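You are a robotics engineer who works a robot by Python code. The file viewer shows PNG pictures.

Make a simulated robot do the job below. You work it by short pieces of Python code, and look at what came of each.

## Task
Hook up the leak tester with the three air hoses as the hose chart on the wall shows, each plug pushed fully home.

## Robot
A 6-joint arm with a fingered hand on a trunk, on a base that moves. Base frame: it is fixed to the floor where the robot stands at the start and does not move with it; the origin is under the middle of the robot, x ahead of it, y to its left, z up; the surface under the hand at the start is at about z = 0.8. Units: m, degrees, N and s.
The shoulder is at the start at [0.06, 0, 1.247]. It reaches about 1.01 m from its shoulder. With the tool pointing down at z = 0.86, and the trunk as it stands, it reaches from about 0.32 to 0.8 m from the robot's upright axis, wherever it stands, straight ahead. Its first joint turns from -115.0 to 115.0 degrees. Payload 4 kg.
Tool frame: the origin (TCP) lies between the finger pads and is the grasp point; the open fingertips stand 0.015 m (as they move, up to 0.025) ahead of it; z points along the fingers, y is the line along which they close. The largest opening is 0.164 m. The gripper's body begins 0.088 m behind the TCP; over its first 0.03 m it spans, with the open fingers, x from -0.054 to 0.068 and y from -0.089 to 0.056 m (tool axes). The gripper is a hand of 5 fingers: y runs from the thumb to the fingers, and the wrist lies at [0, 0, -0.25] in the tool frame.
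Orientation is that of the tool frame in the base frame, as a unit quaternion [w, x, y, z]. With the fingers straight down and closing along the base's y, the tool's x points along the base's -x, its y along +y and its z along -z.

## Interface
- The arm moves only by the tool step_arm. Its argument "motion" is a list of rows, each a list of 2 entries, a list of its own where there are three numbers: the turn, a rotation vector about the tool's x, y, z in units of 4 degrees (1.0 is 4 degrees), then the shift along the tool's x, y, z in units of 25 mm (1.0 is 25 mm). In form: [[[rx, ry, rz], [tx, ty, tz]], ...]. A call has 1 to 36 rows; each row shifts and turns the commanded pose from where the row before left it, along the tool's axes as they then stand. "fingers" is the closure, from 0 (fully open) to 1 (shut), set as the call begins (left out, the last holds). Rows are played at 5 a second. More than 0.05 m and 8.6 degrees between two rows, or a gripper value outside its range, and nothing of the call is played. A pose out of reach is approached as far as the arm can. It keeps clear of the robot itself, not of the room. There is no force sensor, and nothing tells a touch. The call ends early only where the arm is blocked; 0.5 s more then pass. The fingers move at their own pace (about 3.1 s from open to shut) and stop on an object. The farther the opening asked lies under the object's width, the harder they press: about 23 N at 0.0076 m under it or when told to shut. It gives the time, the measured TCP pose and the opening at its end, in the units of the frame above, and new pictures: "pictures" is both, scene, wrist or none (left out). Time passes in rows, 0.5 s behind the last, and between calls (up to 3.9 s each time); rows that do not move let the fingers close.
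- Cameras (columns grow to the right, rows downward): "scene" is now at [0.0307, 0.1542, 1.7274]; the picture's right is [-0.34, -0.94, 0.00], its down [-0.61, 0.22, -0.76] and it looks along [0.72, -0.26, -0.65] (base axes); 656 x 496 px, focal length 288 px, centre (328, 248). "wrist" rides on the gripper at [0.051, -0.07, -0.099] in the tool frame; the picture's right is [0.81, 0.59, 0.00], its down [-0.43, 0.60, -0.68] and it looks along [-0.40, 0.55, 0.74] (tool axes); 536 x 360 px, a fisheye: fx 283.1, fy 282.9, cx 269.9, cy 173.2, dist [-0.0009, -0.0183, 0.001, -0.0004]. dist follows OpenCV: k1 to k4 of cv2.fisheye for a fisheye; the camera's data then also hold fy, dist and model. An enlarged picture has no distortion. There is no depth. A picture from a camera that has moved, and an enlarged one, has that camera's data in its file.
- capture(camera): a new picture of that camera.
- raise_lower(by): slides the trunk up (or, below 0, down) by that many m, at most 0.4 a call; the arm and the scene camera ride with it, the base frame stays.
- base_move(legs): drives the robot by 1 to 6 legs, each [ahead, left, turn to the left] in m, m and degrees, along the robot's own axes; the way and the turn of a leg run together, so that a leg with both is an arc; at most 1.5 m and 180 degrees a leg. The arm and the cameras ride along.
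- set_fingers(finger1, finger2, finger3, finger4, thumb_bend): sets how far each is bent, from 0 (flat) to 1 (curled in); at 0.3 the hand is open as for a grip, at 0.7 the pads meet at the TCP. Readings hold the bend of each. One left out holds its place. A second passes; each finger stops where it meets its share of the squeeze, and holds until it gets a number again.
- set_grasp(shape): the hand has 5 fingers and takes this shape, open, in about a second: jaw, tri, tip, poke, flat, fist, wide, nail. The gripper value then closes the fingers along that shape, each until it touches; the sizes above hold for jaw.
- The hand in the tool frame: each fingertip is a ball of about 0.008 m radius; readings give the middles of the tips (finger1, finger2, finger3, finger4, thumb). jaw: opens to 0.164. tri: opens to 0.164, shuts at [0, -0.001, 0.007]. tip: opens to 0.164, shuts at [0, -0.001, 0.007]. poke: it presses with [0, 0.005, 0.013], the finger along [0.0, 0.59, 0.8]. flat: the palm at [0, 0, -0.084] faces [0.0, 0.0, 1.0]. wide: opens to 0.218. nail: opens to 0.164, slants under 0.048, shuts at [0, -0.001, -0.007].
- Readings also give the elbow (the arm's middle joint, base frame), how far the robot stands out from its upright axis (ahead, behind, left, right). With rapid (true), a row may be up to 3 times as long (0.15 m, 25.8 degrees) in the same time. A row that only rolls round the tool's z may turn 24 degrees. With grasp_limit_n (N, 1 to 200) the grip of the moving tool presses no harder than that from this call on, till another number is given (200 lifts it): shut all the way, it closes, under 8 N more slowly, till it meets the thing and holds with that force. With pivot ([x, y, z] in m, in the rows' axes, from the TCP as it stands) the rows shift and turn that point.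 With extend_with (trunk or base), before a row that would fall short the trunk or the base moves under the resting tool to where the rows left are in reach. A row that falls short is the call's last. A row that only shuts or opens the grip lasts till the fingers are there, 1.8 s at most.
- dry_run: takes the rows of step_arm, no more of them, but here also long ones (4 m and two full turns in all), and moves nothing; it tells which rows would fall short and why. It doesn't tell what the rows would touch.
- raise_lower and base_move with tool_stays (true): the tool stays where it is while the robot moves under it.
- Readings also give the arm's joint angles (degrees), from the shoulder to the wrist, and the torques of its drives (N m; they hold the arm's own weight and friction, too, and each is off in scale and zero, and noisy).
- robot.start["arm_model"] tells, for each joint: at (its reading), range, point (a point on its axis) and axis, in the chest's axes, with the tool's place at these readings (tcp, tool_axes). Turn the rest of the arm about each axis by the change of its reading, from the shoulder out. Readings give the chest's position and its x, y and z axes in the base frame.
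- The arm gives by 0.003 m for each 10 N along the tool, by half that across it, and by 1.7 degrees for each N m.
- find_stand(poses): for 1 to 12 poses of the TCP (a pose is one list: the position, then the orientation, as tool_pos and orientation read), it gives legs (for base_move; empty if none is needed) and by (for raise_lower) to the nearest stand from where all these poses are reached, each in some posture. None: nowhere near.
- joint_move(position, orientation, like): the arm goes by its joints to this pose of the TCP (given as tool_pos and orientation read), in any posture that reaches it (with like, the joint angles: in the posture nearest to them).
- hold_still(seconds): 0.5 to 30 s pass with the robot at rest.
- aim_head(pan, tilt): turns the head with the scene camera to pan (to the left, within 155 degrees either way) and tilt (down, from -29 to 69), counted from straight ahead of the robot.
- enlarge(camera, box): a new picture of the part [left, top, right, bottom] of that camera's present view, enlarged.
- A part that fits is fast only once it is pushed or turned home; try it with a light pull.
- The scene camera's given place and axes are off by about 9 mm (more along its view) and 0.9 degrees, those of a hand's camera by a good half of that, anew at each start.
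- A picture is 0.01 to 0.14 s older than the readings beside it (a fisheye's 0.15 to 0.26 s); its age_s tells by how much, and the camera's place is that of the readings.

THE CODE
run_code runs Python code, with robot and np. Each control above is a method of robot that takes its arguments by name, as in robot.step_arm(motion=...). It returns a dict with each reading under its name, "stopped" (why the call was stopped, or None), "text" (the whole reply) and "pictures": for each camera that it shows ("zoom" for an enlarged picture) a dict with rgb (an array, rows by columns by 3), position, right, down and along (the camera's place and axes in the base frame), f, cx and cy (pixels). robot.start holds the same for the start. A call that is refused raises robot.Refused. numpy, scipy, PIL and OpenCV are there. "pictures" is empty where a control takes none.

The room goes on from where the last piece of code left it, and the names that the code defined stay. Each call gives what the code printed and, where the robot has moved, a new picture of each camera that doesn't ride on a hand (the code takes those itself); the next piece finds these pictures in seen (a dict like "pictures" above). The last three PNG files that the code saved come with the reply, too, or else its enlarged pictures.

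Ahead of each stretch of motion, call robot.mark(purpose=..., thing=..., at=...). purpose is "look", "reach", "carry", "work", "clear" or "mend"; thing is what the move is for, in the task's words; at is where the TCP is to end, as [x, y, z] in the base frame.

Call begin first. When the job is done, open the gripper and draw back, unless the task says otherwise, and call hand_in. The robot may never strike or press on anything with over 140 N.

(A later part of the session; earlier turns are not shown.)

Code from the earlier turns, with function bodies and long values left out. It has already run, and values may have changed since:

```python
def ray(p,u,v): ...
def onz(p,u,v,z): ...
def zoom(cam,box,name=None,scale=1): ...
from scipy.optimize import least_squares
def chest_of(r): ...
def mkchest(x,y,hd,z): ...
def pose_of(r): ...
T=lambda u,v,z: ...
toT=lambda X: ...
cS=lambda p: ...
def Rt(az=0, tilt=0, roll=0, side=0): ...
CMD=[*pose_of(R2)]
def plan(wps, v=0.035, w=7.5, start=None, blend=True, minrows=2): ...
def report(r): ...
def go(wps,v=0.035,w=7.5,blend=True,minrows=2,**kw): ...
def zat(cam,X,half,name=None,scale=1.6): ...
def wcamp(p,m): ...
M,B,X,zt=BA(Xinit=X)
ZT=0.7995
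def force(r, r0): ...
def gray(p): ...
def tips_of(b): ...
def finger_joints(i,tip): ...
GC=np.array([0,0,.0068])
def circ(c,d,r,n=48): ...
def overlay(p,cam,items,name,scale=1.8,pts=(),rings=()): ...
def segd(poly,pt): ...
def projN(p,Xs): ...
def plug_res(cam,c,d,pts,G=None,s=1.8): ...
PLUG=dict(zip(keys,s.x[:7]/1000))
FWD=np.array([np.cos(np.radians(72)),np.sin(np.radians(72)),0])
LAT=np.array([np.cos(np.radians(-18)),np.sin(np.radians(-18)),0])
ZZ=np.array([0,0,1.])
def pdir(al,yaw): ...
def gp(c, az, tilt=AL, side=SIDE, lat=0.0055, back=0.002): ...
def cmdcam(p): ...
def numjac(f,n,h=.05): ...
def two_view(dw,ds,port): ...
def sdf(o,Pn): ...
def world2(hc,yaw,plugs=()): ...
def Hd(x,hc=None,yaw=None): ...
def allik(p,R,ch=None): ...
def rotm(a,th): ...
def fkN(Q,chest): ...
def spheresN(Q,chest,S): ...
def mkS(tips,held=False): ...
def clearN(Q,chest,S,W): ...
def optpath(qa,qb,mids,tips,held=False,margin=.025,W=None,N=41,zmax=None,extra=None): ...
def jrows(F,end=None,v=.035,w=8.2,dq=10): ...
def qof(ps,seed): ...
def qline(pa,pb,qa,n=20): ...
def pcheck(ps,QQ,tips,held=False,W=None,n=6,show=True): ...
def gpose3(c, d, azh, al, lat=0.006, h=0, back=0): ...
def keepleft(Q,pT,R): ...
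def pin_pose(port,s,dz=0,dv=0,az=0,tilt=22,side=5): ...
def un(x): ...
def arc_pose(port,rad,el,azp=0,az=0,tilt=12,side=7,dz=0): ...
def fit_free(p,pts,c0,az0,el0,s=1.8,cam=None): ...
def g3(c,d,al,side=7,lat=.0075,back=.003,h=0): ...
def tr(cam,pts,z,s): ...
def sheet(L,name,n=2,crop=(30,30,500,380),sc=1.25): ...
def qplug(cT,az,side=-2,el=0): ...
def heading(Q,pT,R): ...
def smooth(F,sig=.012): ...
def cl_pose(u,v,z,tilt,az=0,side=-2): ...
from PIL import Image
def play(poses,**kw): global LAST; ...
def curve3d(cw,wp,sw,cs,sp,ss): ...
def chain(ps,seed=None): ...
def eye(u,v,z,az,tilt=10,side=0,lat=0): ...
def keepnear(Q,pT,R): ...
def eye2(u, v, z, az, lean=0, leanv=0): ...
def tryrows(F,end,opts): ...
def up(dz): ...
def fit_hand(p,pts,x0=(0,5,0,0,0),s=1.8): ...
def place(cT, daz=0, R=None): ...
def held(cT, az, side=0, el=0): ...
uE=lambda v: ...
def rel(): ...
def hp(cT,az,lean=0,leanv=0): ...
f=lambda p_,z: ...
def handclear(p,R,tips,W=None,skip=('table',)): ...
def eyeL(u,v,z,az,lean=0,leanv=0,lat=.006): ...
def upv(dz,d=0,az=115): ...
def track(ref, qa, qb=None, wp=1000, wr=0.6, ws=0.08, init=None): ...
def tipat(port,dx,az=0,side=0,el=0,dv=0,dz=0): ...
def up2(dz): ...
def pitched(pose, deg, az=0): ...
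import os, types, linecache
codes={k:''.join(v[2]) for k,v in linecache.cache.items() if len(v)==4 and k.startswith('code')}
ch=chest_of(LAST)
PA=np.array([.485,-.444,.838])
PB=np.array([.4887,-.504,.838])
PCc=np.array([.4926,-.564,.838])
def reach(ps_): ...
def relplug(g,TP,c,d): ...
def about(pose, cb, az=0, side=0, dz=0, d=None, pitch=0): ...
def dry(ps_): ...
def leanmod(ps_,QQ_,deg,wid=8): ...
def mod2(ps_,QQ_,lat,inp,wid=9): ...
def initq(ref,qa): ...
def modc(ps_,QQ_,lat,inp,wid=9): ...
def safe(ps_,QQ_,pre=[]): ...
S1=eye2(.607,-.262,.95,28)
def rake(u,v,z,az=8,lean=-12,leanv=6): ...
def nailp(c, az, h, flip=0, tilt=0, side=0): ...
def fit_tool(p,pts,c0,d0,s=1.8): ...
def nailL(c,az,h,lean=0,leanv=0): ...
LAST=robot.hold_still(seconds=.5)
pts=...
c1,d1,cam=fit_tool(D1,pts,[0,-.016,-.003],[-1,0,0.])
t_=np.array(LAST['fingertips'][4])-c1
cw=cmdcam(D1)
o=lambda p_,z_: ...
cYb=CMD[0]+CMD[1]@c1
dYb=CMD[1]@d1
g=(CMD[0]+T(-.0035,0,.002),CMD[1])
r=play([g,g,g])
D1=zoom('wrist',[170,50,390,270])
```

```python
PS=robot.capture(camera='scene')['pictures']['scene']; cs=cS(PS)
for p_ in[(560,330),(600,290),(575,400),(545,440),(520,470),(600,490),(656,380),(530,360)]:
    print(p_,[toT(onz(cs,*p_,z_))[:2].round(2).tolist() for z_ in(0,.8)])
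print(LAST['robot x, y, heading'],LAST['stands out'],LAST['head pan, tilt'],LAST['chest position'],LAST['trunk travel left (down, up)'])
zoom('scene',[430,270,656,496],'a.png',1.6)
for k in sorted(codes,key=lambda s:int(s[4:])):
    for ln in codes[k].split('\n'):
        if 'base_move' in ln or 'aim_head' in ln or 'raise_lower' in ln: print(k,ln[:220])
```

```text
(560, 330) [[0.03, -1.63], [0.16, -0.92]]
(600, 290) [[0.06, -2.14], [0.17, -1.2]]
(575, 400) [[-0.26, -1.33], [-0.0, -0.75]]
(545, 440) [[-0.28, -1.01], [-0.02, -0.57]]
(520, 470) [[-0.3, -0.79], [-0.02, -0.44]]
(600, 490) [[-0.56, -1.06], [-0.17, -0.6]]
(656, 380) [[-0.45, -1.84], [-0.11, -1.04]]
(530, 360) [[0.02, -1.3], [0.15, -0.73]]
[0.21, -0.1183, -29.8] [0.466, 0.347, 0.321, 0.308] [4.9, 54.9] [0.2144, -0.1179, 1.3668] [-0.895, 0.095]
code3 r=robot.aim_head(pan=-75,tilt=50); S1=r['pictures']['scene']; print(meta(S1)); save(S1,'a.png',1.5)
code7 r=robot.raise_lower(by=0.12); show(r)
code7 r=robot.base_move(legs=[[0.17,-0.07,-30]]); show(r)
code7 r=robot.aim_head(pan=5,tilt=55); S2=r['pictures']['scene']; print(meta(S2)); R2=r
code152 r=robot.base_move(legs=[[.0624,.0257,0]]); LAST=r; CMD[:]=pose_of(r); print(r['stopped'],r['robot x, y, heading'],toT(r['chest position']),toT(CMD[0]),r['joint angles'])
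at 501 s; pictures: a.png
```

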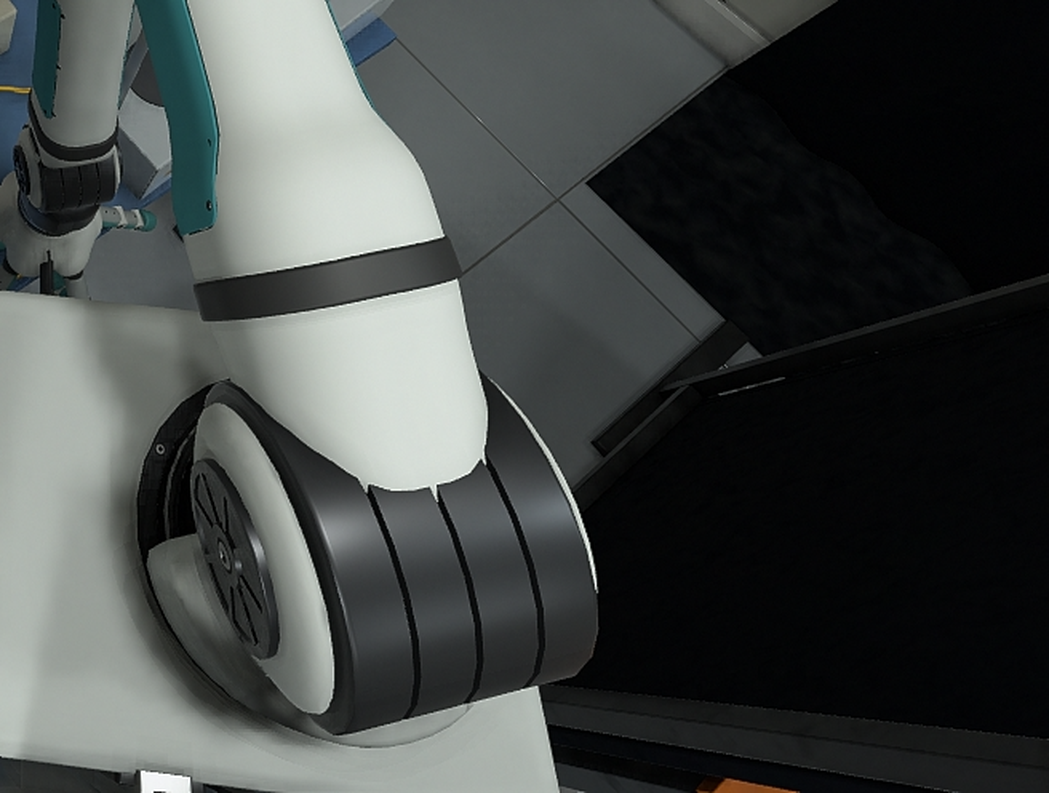

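```python
print(type(S1), os.listdir('pics')[:12])
import glob
fs=sorted(glob.glob('pics/*'),key=os.path.getmtime)[:12]; print(fs)
```

```text
<class 'tuple'> ['669_zoom.json', '011_zoom.png', '220_scene.json', '106_zoom.png', '136_wrist.png', '001_scene.png', '366_zoom.png', '576_scene.json', '458_zoom.json', '786_zoom.png', '944_zoom.png', '374_scene.json']
['pics/669_zoom.json', 'pics/011_zoom.png', 'pics/220_scene.json', 'pics/106_zoom.png', 'pics/136_wrist.png', 'pics/001_scene.png', 'pics/366_zoom.png', 'pics/576_scene.json', 'pics/458_zoom.json', 'pics/786_zoom.png', 'pics/944_zoom.png', 'pics/374_scene.json']
at 501 s; pictures: none, as the robot has not moved
```

```python
import json
fs=sorted(glob.glob('pics/0[0-1]*_scene.png'))[:10]; print(fs)
for f_ in fs:
    j=json.load(open(f_.replace('.png','.json'))); print(f_,{k:j[k] for k in j if k in('position','along')})
```

```text
['pics/000_scene.png', 'pics/001_scene.png', 'pics/008_scene.png', 'pics/009_scene.png', 'pics/010_scene.png', 'pics/018_scene.png', 'pics/019_scene.png']
pics/000_scene.png {'position': [0.0307, 0.1542, 1.7274], 'along': [0.7156, -0.2622, -0.6474]}
pics/001_scene.png {'position': [0.0307, 0.1542, 1.7274], 'along': [0.7156, -0.2622, -0.6474]}
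pics/008_scene.png {'position': [0.0307, 0.1542, 1.7274], 'along': [0.7156, -0.2622, -0.6474]}
pics/009_scene.png {'position': [-0.0359, 0.1043, 1.7124], 'along': [0.1673, -0.6217, -0.7652]}
pics/010_scene.png {'position': [-0.0359, 0.1043, 1.7124], 'along': [0.1673, -0.6217, -0.7652]}
pics/018_scene.png {'position': [0.1686, -0.0059, 1.8318], 'along': [-0.1652, -0.6209, -0.7663]}
pics/019_scene.png {'position': [0.2599, 0.0472, 1.8243], 'along': [0.52, -0.2421, -0.8191]}
at 501 s; pictures: none, as the robot has not moved
```

```python
for nm,out in(('009','a.png'),('018','b.png')):
    j=json.load(open('pics/%s_scene.json'%nm)); im=np.array(Image.open('pics/%s_scene.png'%nm).convert('RGB')).astype(float)
    im=(255*(im/255)**.55).astype(np.uint8); cam={k:(np.array(v) if isinstance(v,list) else v) for k,v in j.items()}; cam['rgb']=im
    cam.setdefault('f',288);cam.setdefault('cx',328);cam.setdefault('cy',248)
    overlay(cam,cam,[],out,scale=1.6,rings=[(T(u_,v_,z_),np.array([0,0,1.]),.33) for u_,v_ in[(.04,-.16)] for z_ in(0,.3)])
```

```text
at 501 s; pictures: a.png, b.png
```

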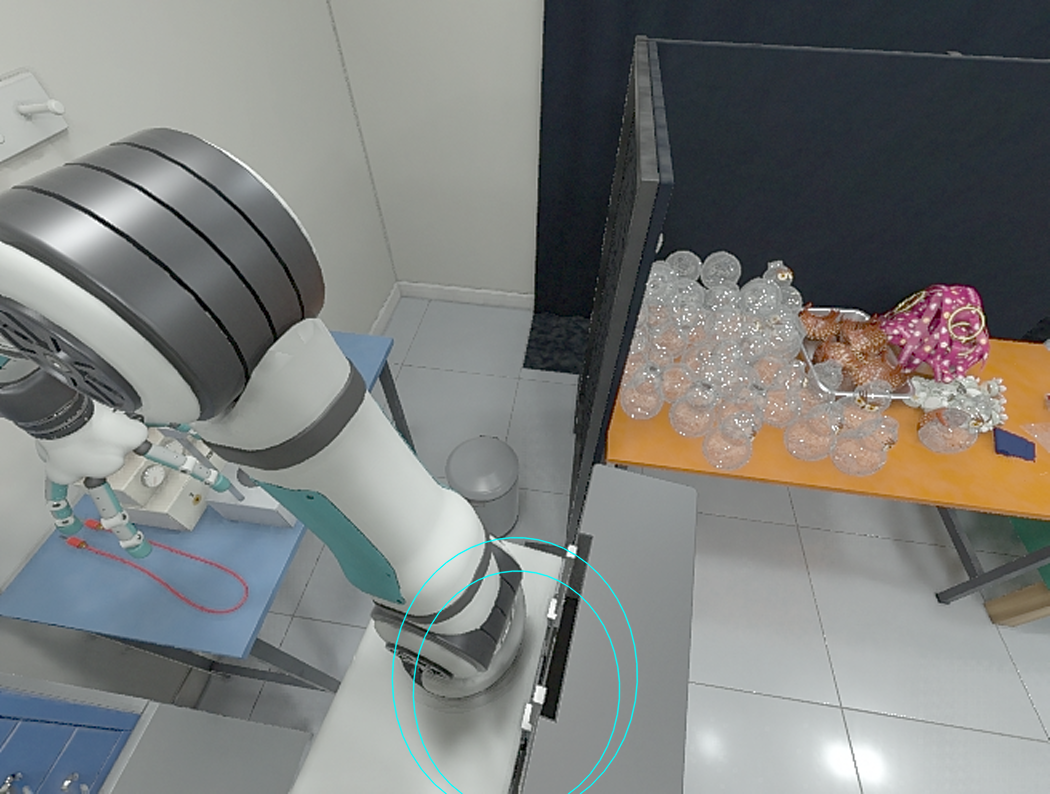

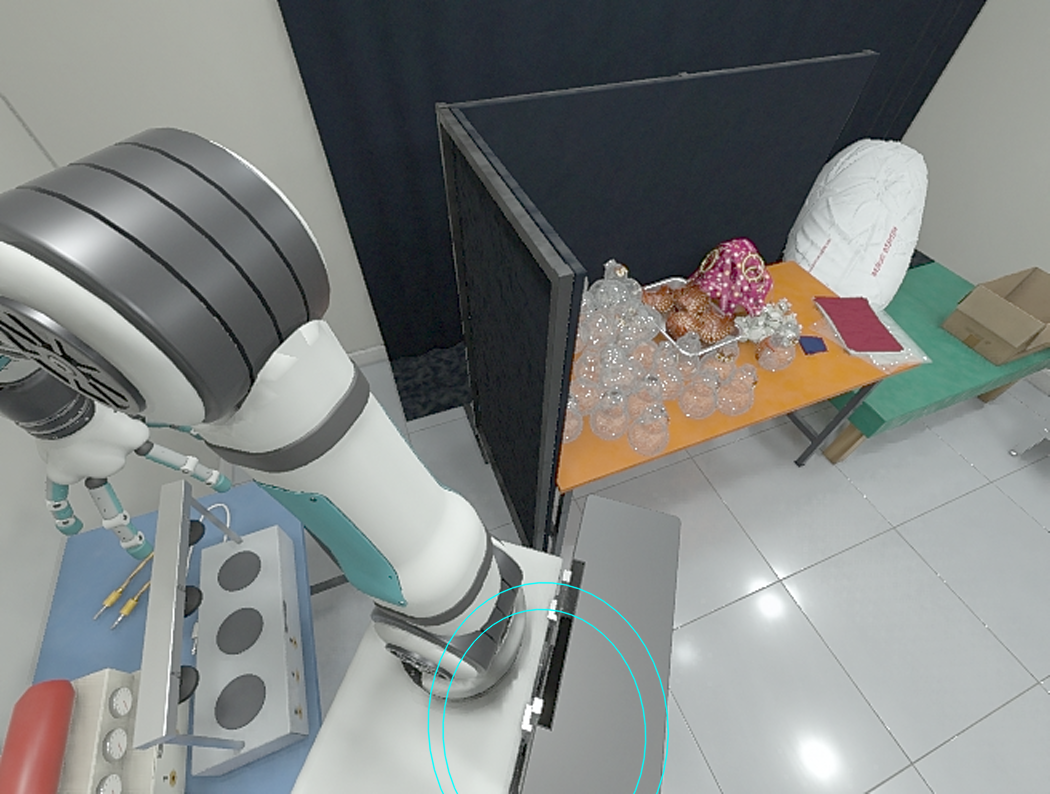

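```python
def camof(nm):
    j=json.load(open('pics/%s_scene.json'%nm)); cam={k:(np.array(v) if isinstance(v,list) else v) for k,v in j.items()}; cam.setdefault('f',288);cam.setdefault('cx',328);cam.setdefault('cy',248); return cam
ca,cb_=camof('009'),camof('018')
def tri2(pa,pb):
    o1,d1_=ray(ca,pa[0]/1.6,pa[1]/1.6); o2,d2_=ray(cb_,pb[0]/1.6,pb[1]/1.6)
    s_=np.linalg.lstsq(np.c_[d1_,-d2_],o2-o1,rcond=None)[0]; A_,B_=o1+d1_*s_[0],o2+d2_*s_[1]; return toT((A_+B_)/2).round(3),np.linalg.norm(A_-B_).round(3)
print('partition top near',tri2((649,181),(563,275)),'far',tri2((640,37),(441,104)))
print('orange corner',tri2((609,458),(559,485)))
```

```text
partition top near (array([-0.112, -0.546,  1.419]), np.float64(0.002)) far (array([-0.121, -1.243,  1.437]), np.float64(0.01))
orange corner (array([-0.163, -0.573,  0.69 ]), np.float64(0.015))
at 501 s; pictures: none, as the robot has not moved
```

```python
print(ch, mkchest(.2144,-.1179,-29.8,1.3668))
def chT(u_,v_,hd=-29.8,z_=1.3668):
    b=T(u_,v_,0); return mkchest(b[0]+.0044,b[1],hd,z_)
tests={'edge':gp((.481,-.28,ZT+.005),-90,tilt=8,side=28,lat=.004),
 'A1':gp(PA-[.05,0,0],3,tilt=12,side=0),'B1':gp(PB-[.05,0,0],3,tilt=12,side=0),'C1':gp(PCc-[.05,0,0],3,tilt=12,side=0),
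 'A2':pin_pose(PA,.04,az=3,side=0),'B2':pin_pose(PB,.04,az=3,side=0),'C2':pin_pose(PCc,.04,az=3,side=0),
 'Wb':gp((.56,-.13,ZT+.0104),-85,tilt=0,side=0,lat=.007),'lift':eye2(.52,-.26,.87,0)}
for b_ in[(.07,-.11),(.04,-.10),(.0,-.08)]:
    print(b_)
    for k,g in tests.items(): print('  ',k,[q_.astype(int).tolist() for q_ in allik(*g,chT(*b_))])
```

```text
(array([ 0.2156, -0.1175,  1.3658]), array([[ 0.8674,  0.4976,  0.0021],
       [-0.4976,  0.8674,  0.0004],
       [-0.0016, -0.0014,  1.    ]])) (array([ 0.2144, -0.1179,  1.3668]), array([[ 0.8678,  0.497 ,  0.    ],
       [-0.497 ,  0.8678, -0.    ],
       [-0.    ,  0.    ,  1.    ]]))
(0.07, -0.11)
   edge [[-16, 75, 0, 124, -3, -48, 91]]
   A1 [[12, 64, 0, 112, -71, -10, 37], [12, 64, 0, 112, 109, 10, -143]]
   B1 [[17, 65, 0, 104, -112, -11, 74], [17, 65, 0, 104, 68, 11, -106]]
   C1 [[20, 68, 0, 94, -138, -16, 97], [20, 68, 0, 94, 42, 16, -83]]
   A2 [[16, 65, 0, 114, -57, -22, 37], [16, 65, 0, 114, 123, 22, -143]]
   B2 [[20, 67, 0, 106, -79, -19, 56], [20, 67, 0, 106, 101, 19, -124]]
   C2 [[24, 69, 0, 96, -103, -20, 77], [24, 69, 0, 96, 77, 20, -103]]
   Wb [[-40, 68, 0, 104, 0, 7, 105]]
   lift [[-22, 58, 0, 114, 0, 8, 2]]
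(0.04, -0.1)
   edge [[-16, 74, 0, 121, -3, -43, 92]]
   A1 [[10, 64, 0, 108, -90, -9, 58], [10, 64, 0, 108, 90, 9, -122]]
   B1 [[14, 67, 0, 99, -126, -12, 91], [14, 67, 0, 99, 54, 12, -89]]
   C1 [[18, 70, 0, 89, -145, -18, 106], [18, 70, 0, 89, 35, 18, -74]]
   A2 [[13, 66, 0, 110, -63, -20, 45], [13, 66, 0, 110, 117, 20, -135]]
   B2 [[18, 68, 0, 101, -86, -19, 66], [18, 68, 0, 101, 94, 19, -114]]
   C2 [[21, 71, 0, 91, -110, -20, 87], [21, 71, 0, 91, 70, 20, -93]]
   Wb [[-39, 69, 0, 99, 0, 12, 104]]
   lift [[-22, 59, 0, 108, 0, 12, 2]]
(0.0, -0.08)
   edge [[-16, 73, 0, 115, -4, -37, 92]]
   A1 [[8, 66, 0, 100, -121, -10, 91], [8, 66, 0, 100, 59, 10, -89]]
   B1 [[12, 69, 0, 91, -142, -16, 109], [12, 69, 0, 91, 38, 16, -71]]
   C1 [[16, 73, 0, 80, -153, -22, 117], [16, 73, 0, 80, 27, 22, -63]]
   A2 [[11, 67, 0, 103, -75, -18, 61], [11, 67, 0, 103, 105, 18, -119]]
   B2 [[15, 70, 0, 94, -100, -18, 83], [15, 70, 0, 94, 80, 18, -97]]
   C2 [[19, 74, 0, 83, -121, -22, 102], [19, 74, 0, 83, 59, 22, -78]]
   Wb [[-36, 72, 0, 91, 0, 17, 102]]
   lift [[-21, 62, 0, 100, 0, 18, 1]]
at 501 s; pictures: none, as the robot has not moved
```

```python
r=go([up(.05)],v=.016,grasp_limit_n=200)
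LAST=robot.set_fingers(finger1=.53,finger2=1.0,finger3=.53,finger4=.53,thumb_bend=.5); print(LAST['bend'])
robot.mark(purpose='reach',thing='yellow hose, free plug: deep grip at the table edge',at=T(.475,-.279,.81).tolist())
r=robot.base_move(legs=[[-.1235,-.047,0]]); LAST=r; print(r['stopped'],r['robot x, y, heading'],toT(r['chest position']),r['bend'],r['time'])
LAST=robot.set_fingers(thumb_bend=.9,finger1=.55,finger3=.62,finger4=.62); print(LAST['bend'],LAST['fingertips'])
CMD[:]=pose_of(LAST); ch=chest_of(LAST); print(toT(CMD[0]),LAST['joint angles'])
DS=zat('scene',T(.52,-.30,.82),50,'s.png',1.6)
```

```text
t 502.2 stop None T [ 0.4983 -0.2817  0.8552] err(mm,T) [ 0.8 -0.7 -0.8] rot [-0.3  0.  -0.2] w 0.0473 q [-16.6, 60.1, 0.0, 132.8, 1.0, -13.1, -21.9] tau [1.71, -18.27, 1.9, 0.93, 0.15, 0.12, -0.3]
[0.34, 0.81, 0.57, 0.33, 0.41]
None [0.0814, -0.0971, -29.5] [ 0.0705 -0.1079  1.3662] [0.53, 1.0, 0.53, 0.5, 0.5] 505.4
[0.55, 1.0, 0.62, 0.62, 0.73] [[0.0375, -0.0126, 0.0074], [-0.0116, -0.0165, -0.0475], [-0.0137, 0.02, 0.0066], [-0.0232, -0.0086, 0.0065], [-0.0009, 0.005, -0.0067]]
[ 0.3716 -0.2423  0.8558] [-16.8, 60.0, 0.0, 132.8, 1.0, -13.1, -21.8]
at 507 s; pictures: scene, s.png
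```

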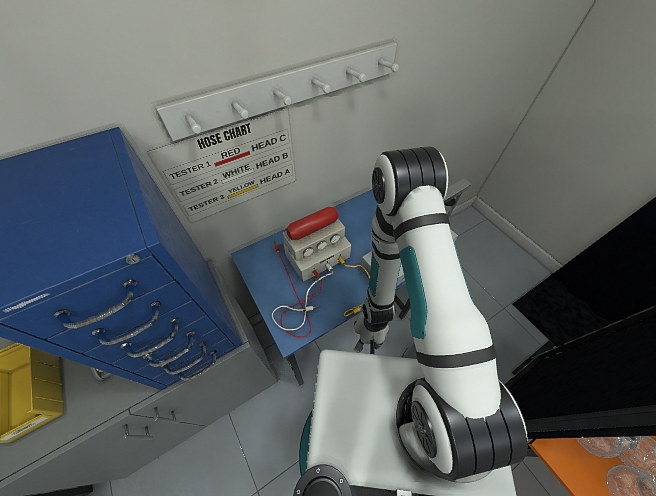

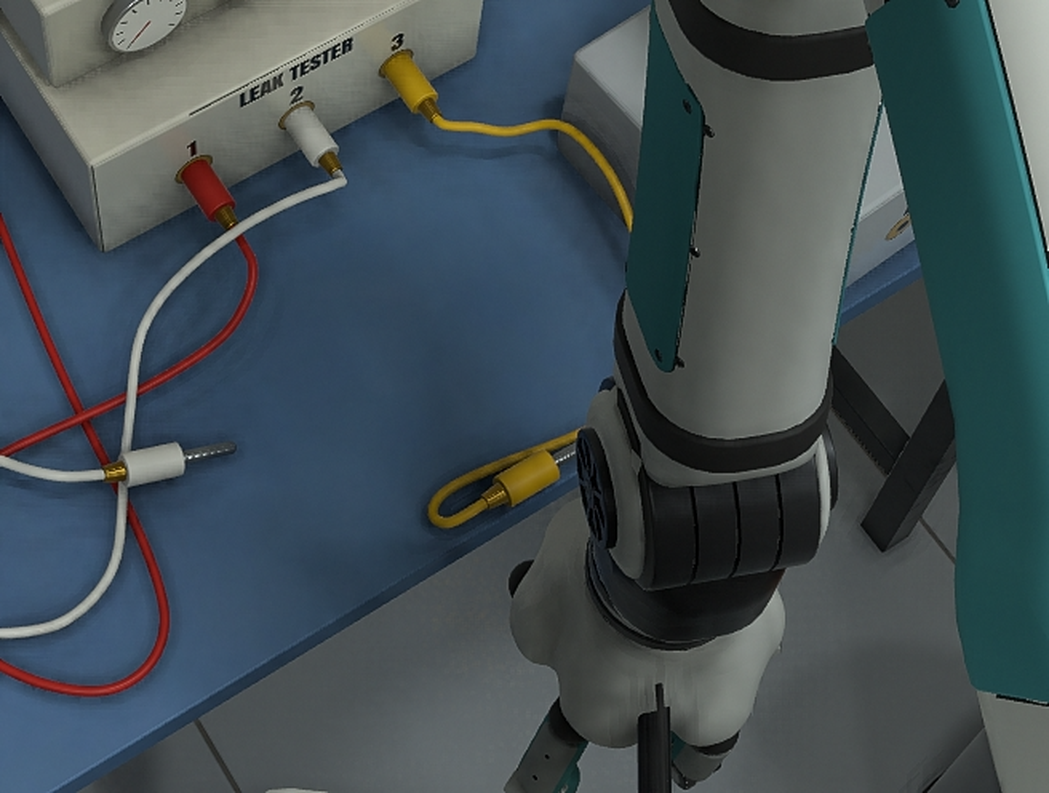

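```python
EDGE=.4772
CLO=tips_of([.55,1,.685,.685,.89]); CLO[2]=[-.0065,.0095,.0072]; CLO[3]=[-.0103,-.0037,.0072]
def edgep(v,out=.0095,h=-.003,az=-90,tilt=8,side=28,tips=None):
    tips=tips or CLO; R=Rt(az=az,tilt=tilt,side=side,roll=108); m=(np.array(tips[2])+np.array(tips[3]))/2
    return (T(EDGE-out,v,ZT+h)-R@m,R)
gE=edgep(-.2794+.002); hov=(gE[0]+T(-.008,0,.024),gE[1])
print([toT(gE[0]+gE[1]@np.array(CLO[i])).round(4).tolist() for i in(0,2,3)])
ref=plan([(T(.43,-.265,.855),Rt(az=-45,tilt=4,side=14,roll=108)),hov],v=.02,w=8.2); QQ=chain(ref); ok=pcheck(ref,QQ,CLO); print(QQ[::2].round(0))
if ok:
    r=play(ref); LAST=robot.set_fingers(finger1=.55,finger3=.69,finger4=.69); LAST=robot.hold_still(seconds=.5); print(LAST['bend'],LAST['fingertips'])
    D1=zoom('wrist',[170,20,390,240]); overlay(D1,cmdcam(D1),[(cYb,dYb)],'a.png',pts=[T(EDGE,v_,ZT) for v_ in np.arange(-.34,-.2,.01)])
```

```text
[[0.5097, -0.2771, 0.8196], [0.467, -0.2842, 0.7972], [0.4684, -0.2706, 0.7958]]
16 rows [('f4/table', (18, 15)), ('f2/head', (107, 13)), ('f1/postL', (137, 15)), ('f1/plug2', (144, 15)), ('fore/bar', (148, 8)), ('f1/plug1', (153, 15))]
qmin [-17.  60.   0. 128. -37. -48. -18.] qmax [ -7.  71.   0. 133.  -1. -13.  91.]
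[[0.374, -0.243, 0.856], [0.393, -0.251, 0.856], [0.415, -0.259, 0.855], [0.436, -0.267, 0.851], [0.453, -0.272, 0.839], [0.464, -0.276, 0.831]]
every row is in reach
[[-17.  60.   0. 133.  -1. -13. -18.]
 [-14.  60.   0. 131. -16. -13.   8.]
 [-11.  60.   0. 130. -29. -14.  34.]
 [ -9.  61.   0. 129. -36. -17.  54.]
 [ -7.  61.   0. 128. -37. -21.  69.]
 [ -8.  64.   0. 129. -25. -31.  72.]
 [-10.  68.   0. 129. -14. -40.  80.]
 [-14.  71.   0. 128.  -5. -47.  89.]]
t 510.2 stop None T [ 0.4651 -0.2765  0.8311] err(mm,T) [ 0.9 -0.3  0.2] rot [ 0.1 -0.1  0.1] w 0.0367 q [-14.6, 71.0, 0.0, 128.1, -4.4, -48.3, 90.7] tau [0.95, -18.48, 2.03, 0.89, 0.19, -0.59, -0.28]
[0.55, 1.0, 0.68, 0.68, 0.85] [[0.0375, -0.0126, 0.0074], [-0.0128, -0.0167, -0.0464], [-0.0061, 0.0105, 0.0076], [-0.0104, -0.0036, 0.0071], [0.0, 0.0162, -0.0177]]
at 512 s; pictures: scene, a.png
```

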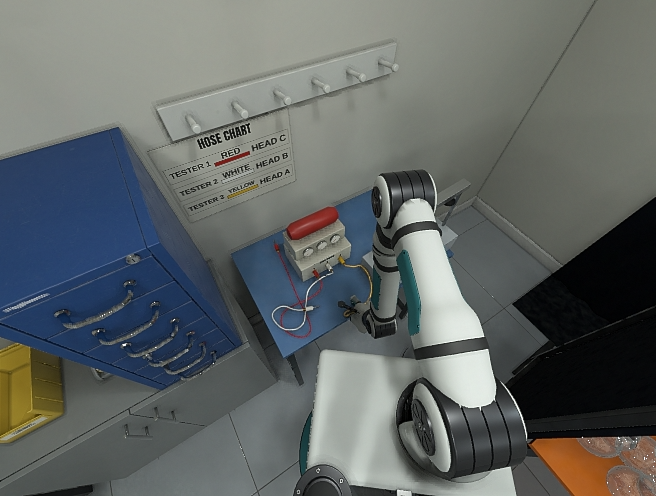

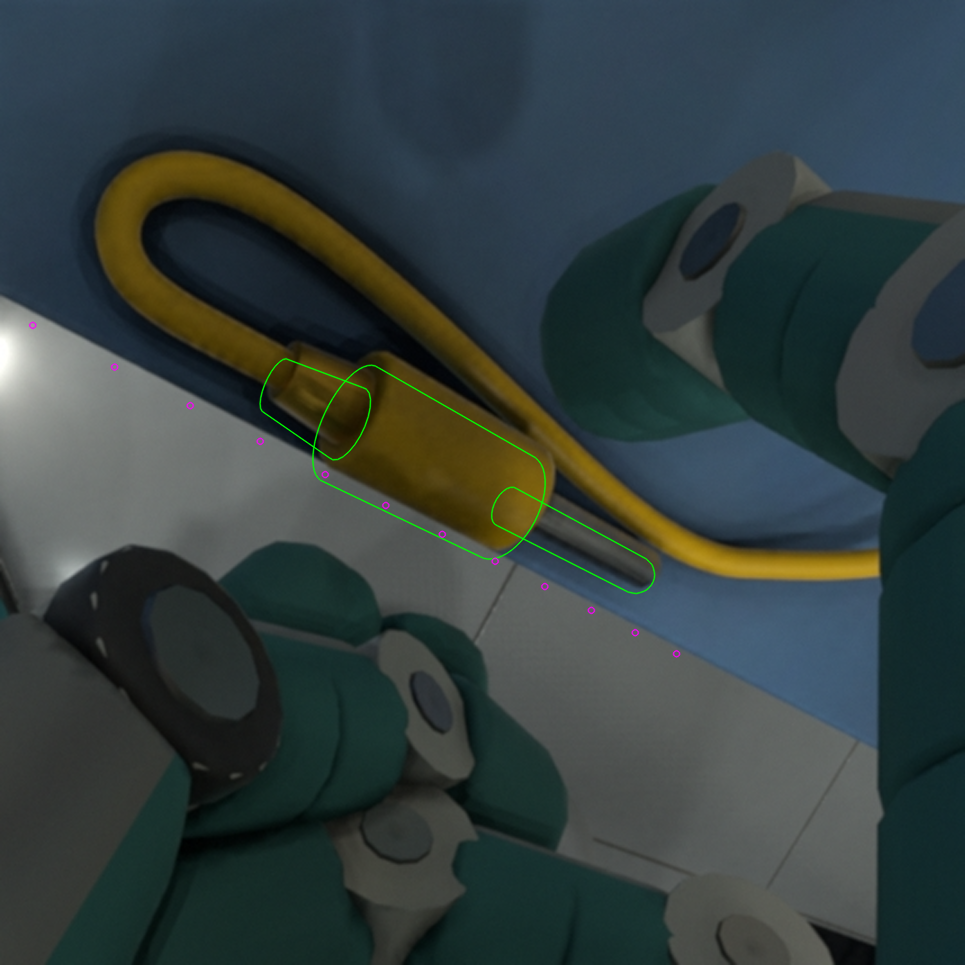

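```python
EDGE=.478
TPc=[np.array(t) for t in LAST['fingertips']]
gE=edgep(-.2794+.002,tips=TPc); r0=LAST
r=go([gE],v=.007); print(force(r,r0))
LAST=robot.set_fingers(finger1=.662); print(LAST['bend'],LAST['fingertips'])
LAST=robot.hold_still(seconds=.5); print(LAST['bend'],LAST['fingertips']); report(LAST); print(force(LAST,r0))
D1=zoom('wrist',[205,85,365,245],'a.png',1.8)
```

```text
t 513.4 stop None T [ 0.4734 -0.2757  0.8063] err(mm,T) [ 0.4 -0.  -0.7] rot [-0.  -0.2 -0.1] w 0.0368 q [-15.7, 74.8, 0.0, 123.8, -3.7, -47.7, 91.1] tau [1.62, -19.23, 2.07, 0.61, 0.02, -0.49, -0.25]
[ 0.5 -0.1 -0.7]
[0.63, 1.0, 0.68, 0.68, 0.87] [[0.0207, -0.0067, 0.0077], [-0.0128, -0.0167, -0.0464], [-0.0061, 0.0105, 0.0076], [-0.0104, -0.0036, 0.0071], [-0.0001, 0.0145, -0.0167]]
[0.64, 1.0, 0.68, 0.68, 0.85] [[0.0196, -0.0061, 0.0076], [-0.0136, -0.0161, -0.0476], [-0.0061, 0.0105, 0.0076], [-0.01, -0.0038, 0.0088], [-0.0001, 0.0145, -0.0167]]
t 515.1 stop None T [ 0.4744 -0.276   0.8087] err(mm,T) [ 1.4 -0.4  1.7] rot [ 0.  -0.2  0.1] w 0.0233 q [-15.6, 74.7, 0.0, 123.9, -3.8, -47.8, 91.1] tau [1.26, -17.66, 2.04, 1.65, 0.21, 0.03, -0.22]
[-1.1  0.  -2.3]
at 515 s; pictures: scene, a.png
```

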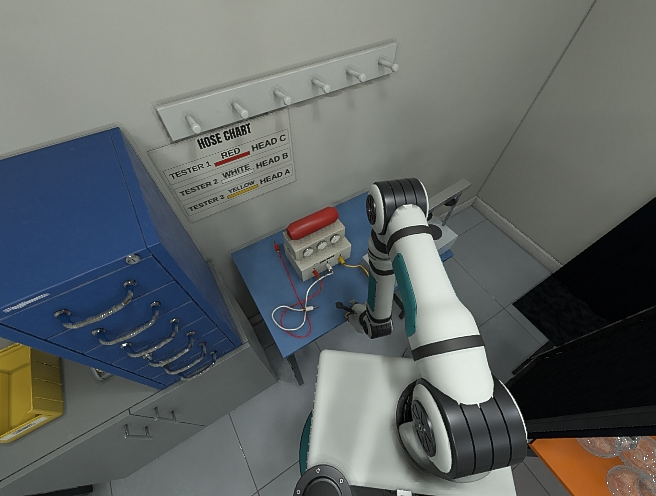

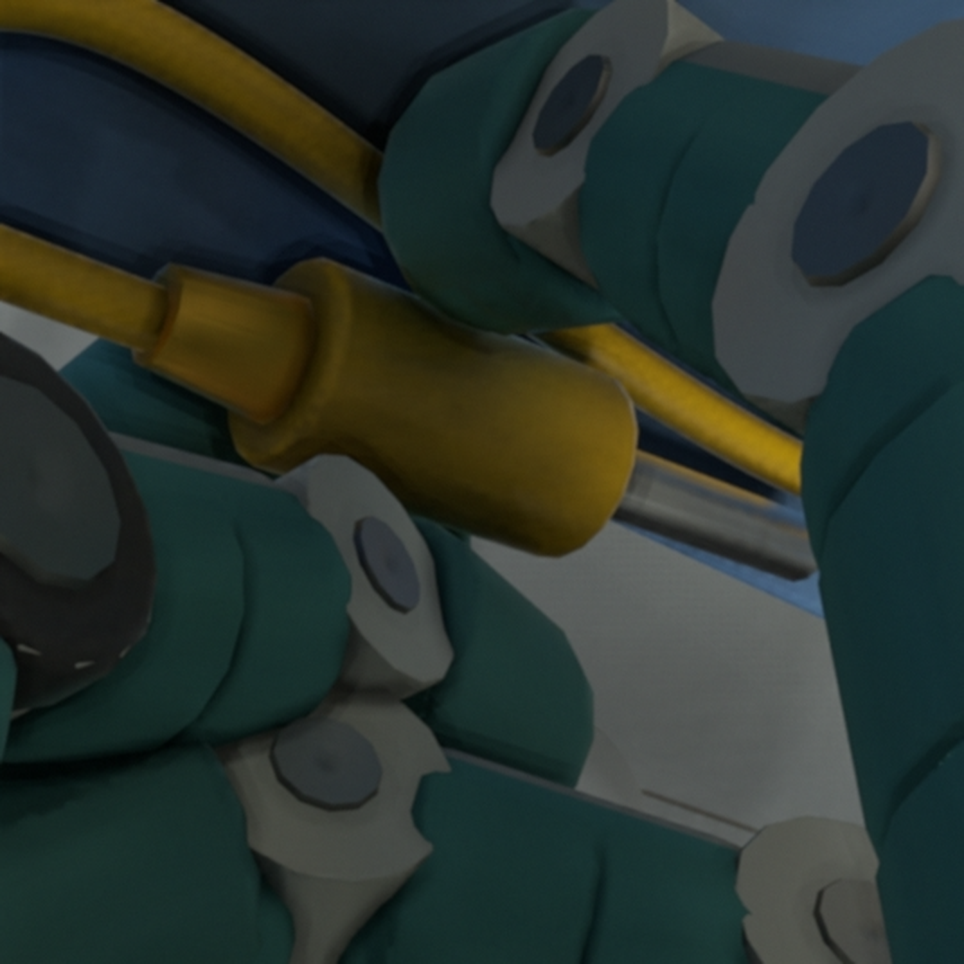

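```python
pts=dict(bar=[(320,257),(360,272),(400,290),(560,351),(620,385),(638,430),(628,490),(598,535),(555,556),(490,541),(430,518),(255,467),(232,440),(290,268)],pin=[(650,453),(720,482),(790,510),(625,524),(700,551),(785,578)],fer=[(180,265),(230,277),(265,286),(140,363),(190,386),(235,407)])
cH,dH,cam=fit_hand(D1,pts,(2,6,-3,10,5)); rel()
print('barrel',toT(CMD[0]+CMD[1]@cH),toT(CMD[1]@dH),[toT(CMD[0]+CMD[1]@np.array(LAST['fingertips'][i])).round(4).tolist() for i in(0,2,3)])
overlay(D1,cam,[(cH,dH)],'a.png',rings=[(np.array(t),(np.array(t)-cam['position'])/np.linalg.norm(np.array(t)-cam['position']),.008) for t in np.array(LAST['fingertips'])[[0,2,3]]])
```

```text
fwd,left,out(mm),alpha,yaw [ 3.5  7.6 -4.1 12.6  2.1] sd [0.3 0.4 0.6 2.  1.5] maxres 1.9
0 axial -1.7 lat 12.9 out 5.2 dist 14.1
2 axial 4.9 lat -16.9 out 3.8 dist 17.3
3 axial -9.2 lat -15.6 out 8.1 dist 17.7
4 axial 5.3 lat -12.4 out -20.6 dist 24.6
barrel [ 0.4808 -0.2795  0.8087] [ 0.0692 -0.9962 -0.0532] [[0.4946, -0.277, 0.81], [0.468, -0.2847, 0.7971], [0.4702, -0.2702, 0.7946]]
at 515 s; pictures: a.png
```

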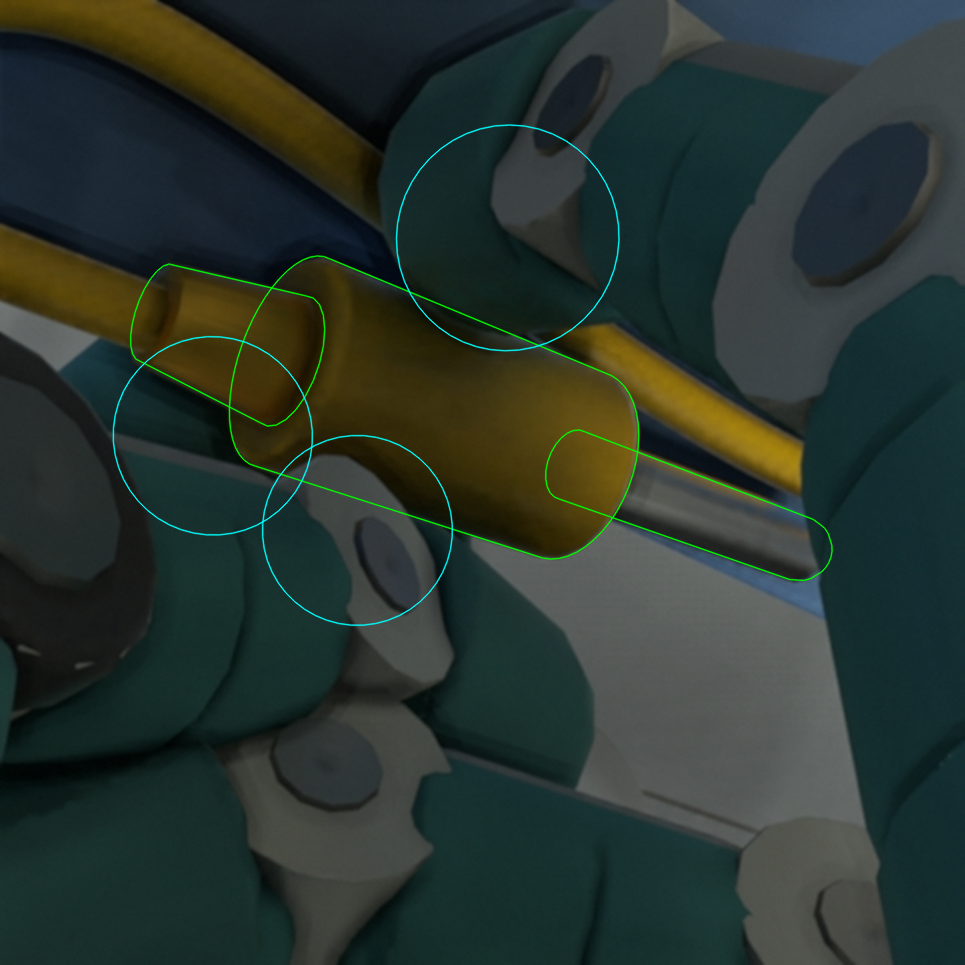

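```python
robot.mark(purpose='carry',thing='yellow hose plug to head port A',at=T(*(PA-[.055,0,-.005])).tolist())
g=(CMD[0]+T(-.012,0,.022),CMD[1])
r=play(plan([g],v=.008)+[g]); print(r['bend'],r['fingertips'])
D1=zoom('wrist',[205,85,365,245]); overlay(D1,wcamp(D1,M['wrist']),[(cH,dH)],'a.png')
```

```text
t 516.8 stop None T [ 0.4622 -0.2757  0.829 ] err(mm,T) [ 1.2 -0.1 -0. ] rot [ 0.1 -0.1  0.1] w 0.0233 q [-14.6, 71.4, 0.0, 128.2, -4.3, -48.7, 90.6] tau [1.03, -18.53, 2.07, 0.88, 0.11, -0.56, -0.23]
[0.65, 1.0, 0.69, 0.68, 0.87] [[0.0166, -0.0048, 0.0083], [-0.0124, -0.016, -0.0469], [-0.005, 0.0089, 0.0072], [-0.0105, -0.0039, 0.0068], [-0.0002, 0.0168, -0.0187]]
at 517 s; pictures: scene, a.png
```

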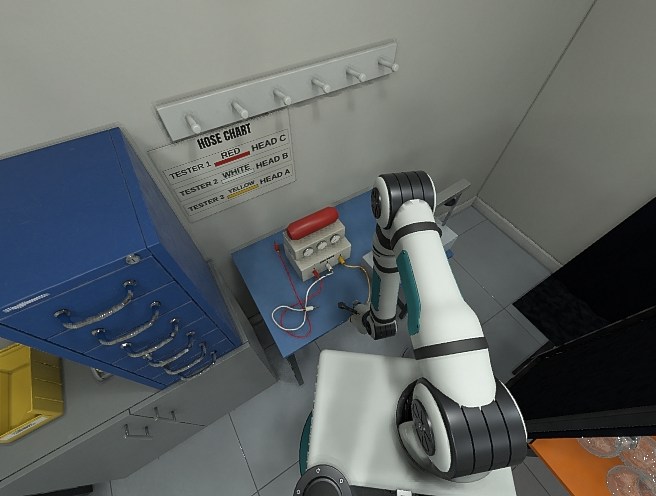

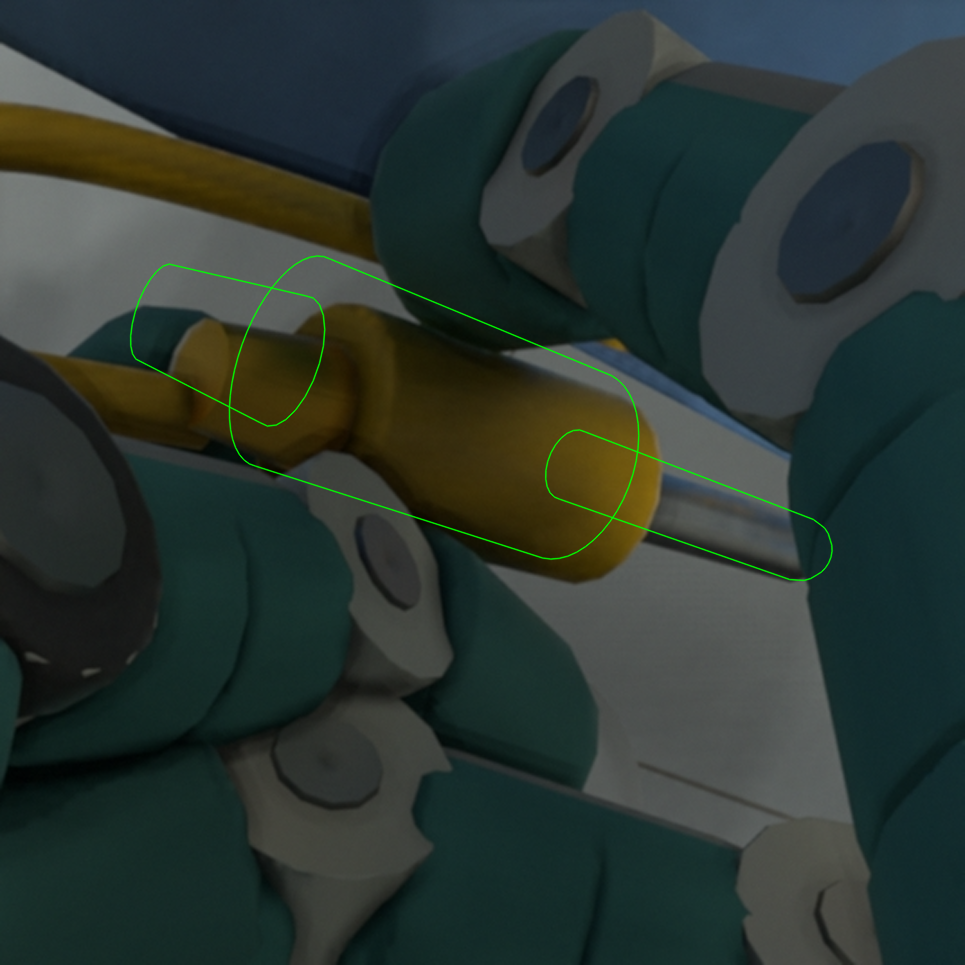

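```python
LAST=robot.hold_still(seconds=.5); print(LAST['bend'],LAST['fingertips'])
D1=zoom('wrist',[205,85,365,245],'a.png',1.8)
```

```text
[0.65, 1.0, 0.68, 0.68, 0.86] [[0.0156, -0.0058, 0.0068], [-0.0134, -0.016, -0.0476], [-0.0063, 0.0091, 0.0075], [-0.0105, -0.0039, 0.0068], [-0.0002, 0.0168, -0.0187]]
at 518 s; pictures: scene, a.png
```

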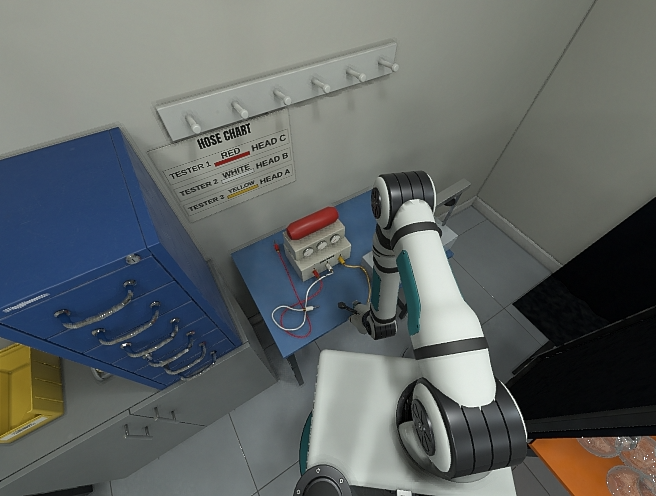

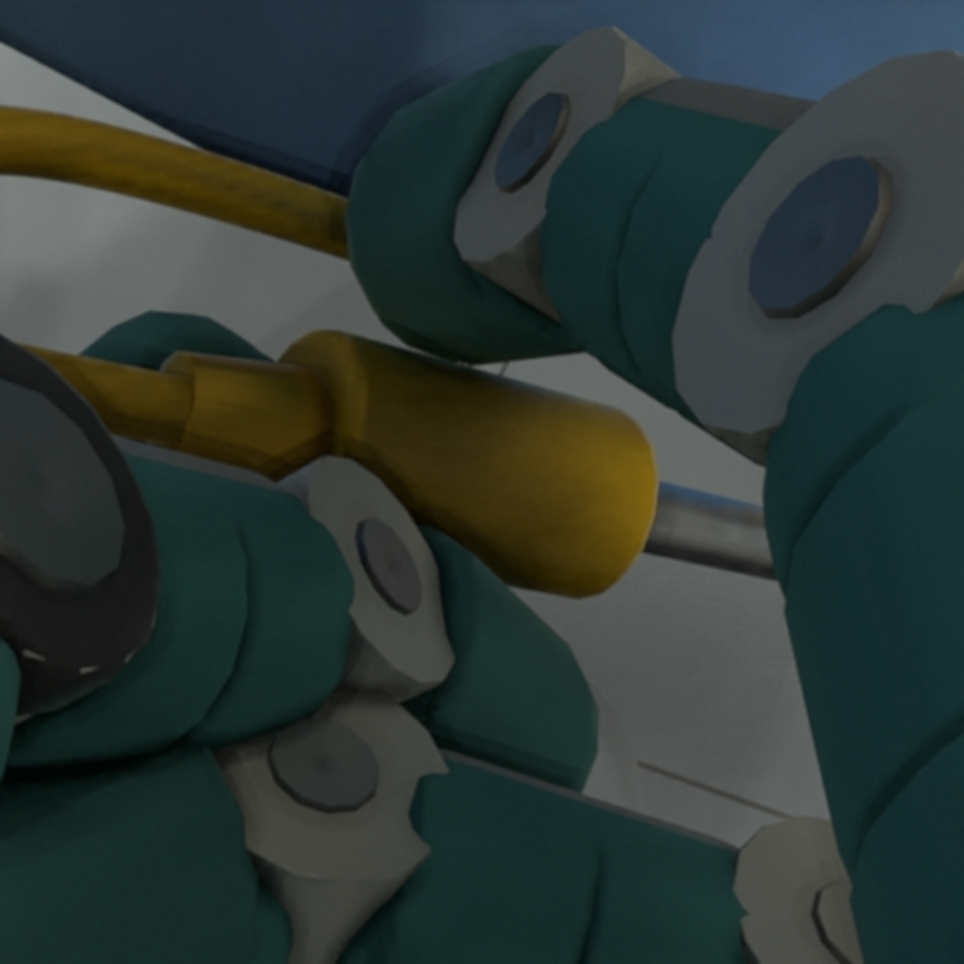

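```python
pts=dict(bar=[(330,329),(390,346),(470,367),(560,392),(620,409),(648,440),(657,490),(643,555),(610,590),(575,597),(520,587),(295,343)],pin=[(670,484),(710,492),(755,503),(660,555),(710,565),(765,576)],fer=[(185,351),(225,356),(265,362),(195,450),(230,463),(260,473)])
cH,dH,cam=fit_hand(D1,pts,(5,4,-7,18,5)); rel()
print('barrel',toT(CMD[0]+CMD[1]@cH),toT(CMD[1]@dH))
overlay(D1,cam,[(cH,dH)],'a.png')
for i in(0,2,3,4):
    J=finger_joints(i,LAST['fingertips'][i]); best=[]
    for a_,b_ in zip(J[1:],J[2:]):
        ss=np.linspace(0,1,21); Pp=a_+np.outer(ss,b_-a_)-cH; ax=np.clip(Pp@dH,-.0135,.0135); dd=np.linalg.norm(Pp-np.outer(ax,dH),axis=1); best.append((round(dd.min()*1000,1),round(ss[dd.argmin()],2),round((Pp@dH)[dd.argmin()]*1000,1)))
    print(i,best)
```

```text
fwd,left,out(mm),alpha,yaw [ 8.5  3.9 -3.1  6.6 12.8] sd [0.9 0.7 1.3 3.2 2.4] maxres 3.8
0 axial -5.8 lat 14.0 out 3.7 dist 14.9
2 axial -4.2 lat -11.8 out 4.2 dist 12.7
3 axial -17.5 lat -8.8 out 5.0 dist 10.2
4 axial 2.6 lat -9.8 out -22.7 dist 25.3
barrel [ 0.4656 -0.2846  0.8286] [ 0.1853 -0.9747  0.1251]
0 [(np.float64(31.9), np.float64(1.0), np.float64(-3.7)), (np.float64(14.9), np.float64(1.0), np.float64(-5.8))]
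2 [(np.float64(28.3), np.float64(1.0), np.float64(-0.6)), (np.float64(12.7), np.float64(1.0), np.float64(-4.2))]
3 [(np.float64(27.1), np.float64(1.0), np.float64(-30.3)), (np.float64(11.0), np.float64(1.0), np.float64(-17.5))]
4 [(np.float64(24.5), np.float64(1.0), np.float64(-16.3)), (np.float64(24.1), np.float64(0.35), np.float64(-9.7))]
at 518 s; pictures: a.png
```

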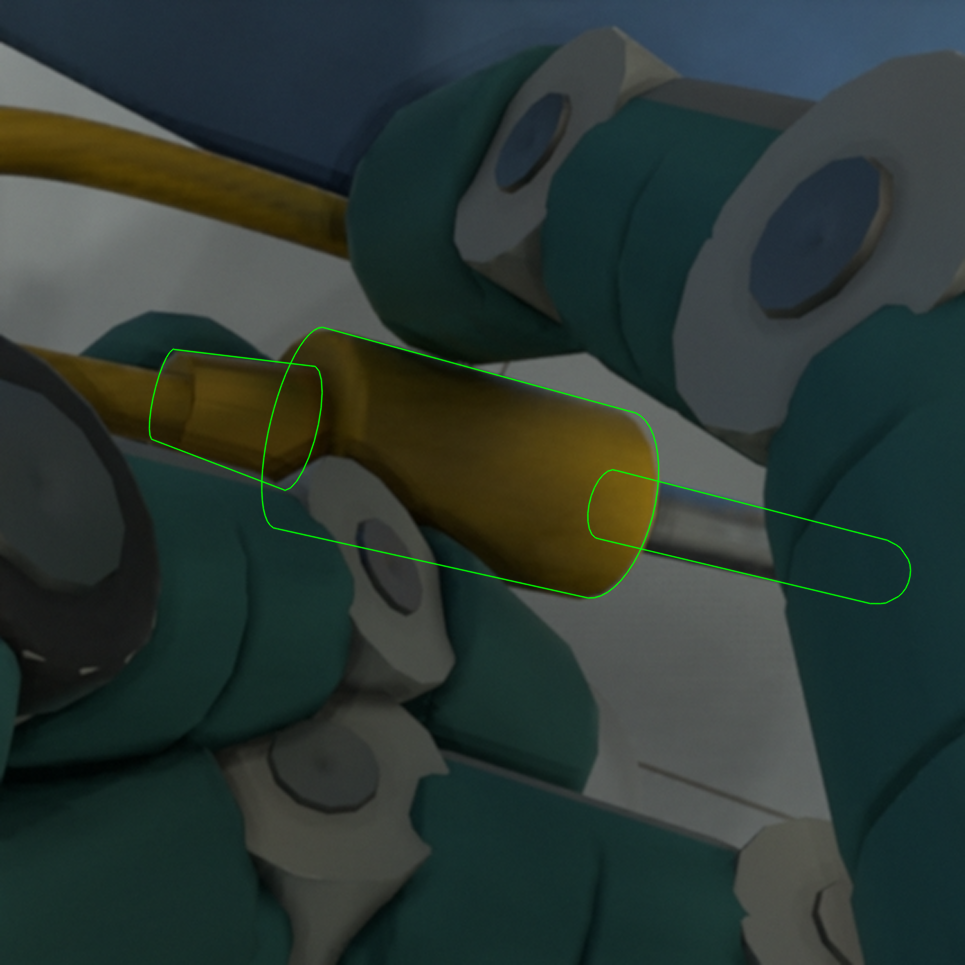

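```python
def fit_hand2(p,pts,rims={},starts=((5,4,-7,18,5),),s=1.8,prior=None):
    cam=wcamp(p,M['wrist']); h=PLUG['bl']/2
    RM=dict(rear=(-h,PLUG['br']-.0003),front=(h,PLUG['br']),fend=(-h-PLUG['fl'],PLUG['f1']),fbase=(-h,PLUG['f0']))
    def un(x): return GC+(x[0]*FWD+x[1]*LAT+x[2]*ZZ)/1000,pdir(x[3],x[4])
    def f(x):
        c,d=un(x); r_=list(plug_res(cam,c,d,pts,s=s))
        for k,pp in rims.items():
            poly=projN(cam,circ(c+d*RM[k][0],d,RM[k][1],48)); r_+=[segd(poly,(np.array(pt)+.5)/s-.5)*.6 for pt in pp]
        return np.array(r_)
    sols=[least_squares(f,np.array(x0,float),loss='soft_l1',jac=numjac(f,5,.2)) for x0 in starts]
    for sol in sols: print(sol.x.round(1),'cost',round(sol.cost,1))
    sol=min(sols,key=lambda s_:s_.cost); print('maxres',np.abs(sol.fun).max().round(1)); return (*un(sol.x),cam)
pts['fer']+=[(161,368)]
cH,dH,cam=fit_hand2(D1,pts,dict(rear=[(352,348),(364,385),(365,420)],fend=[(194,378),(190,412),(183,440)],fbase=[(322,380),(330,415)]),starts=[(5,4,-7,18,5),(5,6,-9,25,0),(4,6,-8,12,8)]); rel()
print('barrel',toT(CMD[0]+CMD[1]@cH),toT(CMD[1]@dH)); overlay(D1,cam,[(cH,dH)],'a.png')
```

```text
[ 7.3  5.3 -5.5 14.8  6.2] cost 33.3
[ 7.2  5.4 -5.6 14.9  6.1] cost 33.3
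[ 7.2  5.4 -5.5 14.9  6.1] cost 33.3
maxres 6.6
0 axial -5.0 lat 11.8 out 6.8 dist 14.0
2 axial -0.4 lat -14.1 out 6.4 dist 15.5
3 axial -13.7 lat -12.7 out 9.1 dist 15.6
4 axial 2.1 lat -11.0 out -20.5 dist 24.2
barrel [ 0.4658 -0.283   0.8314] [ 0.1499 -0.9872 -0.0554]
at 518 s; pictures: a.png
```

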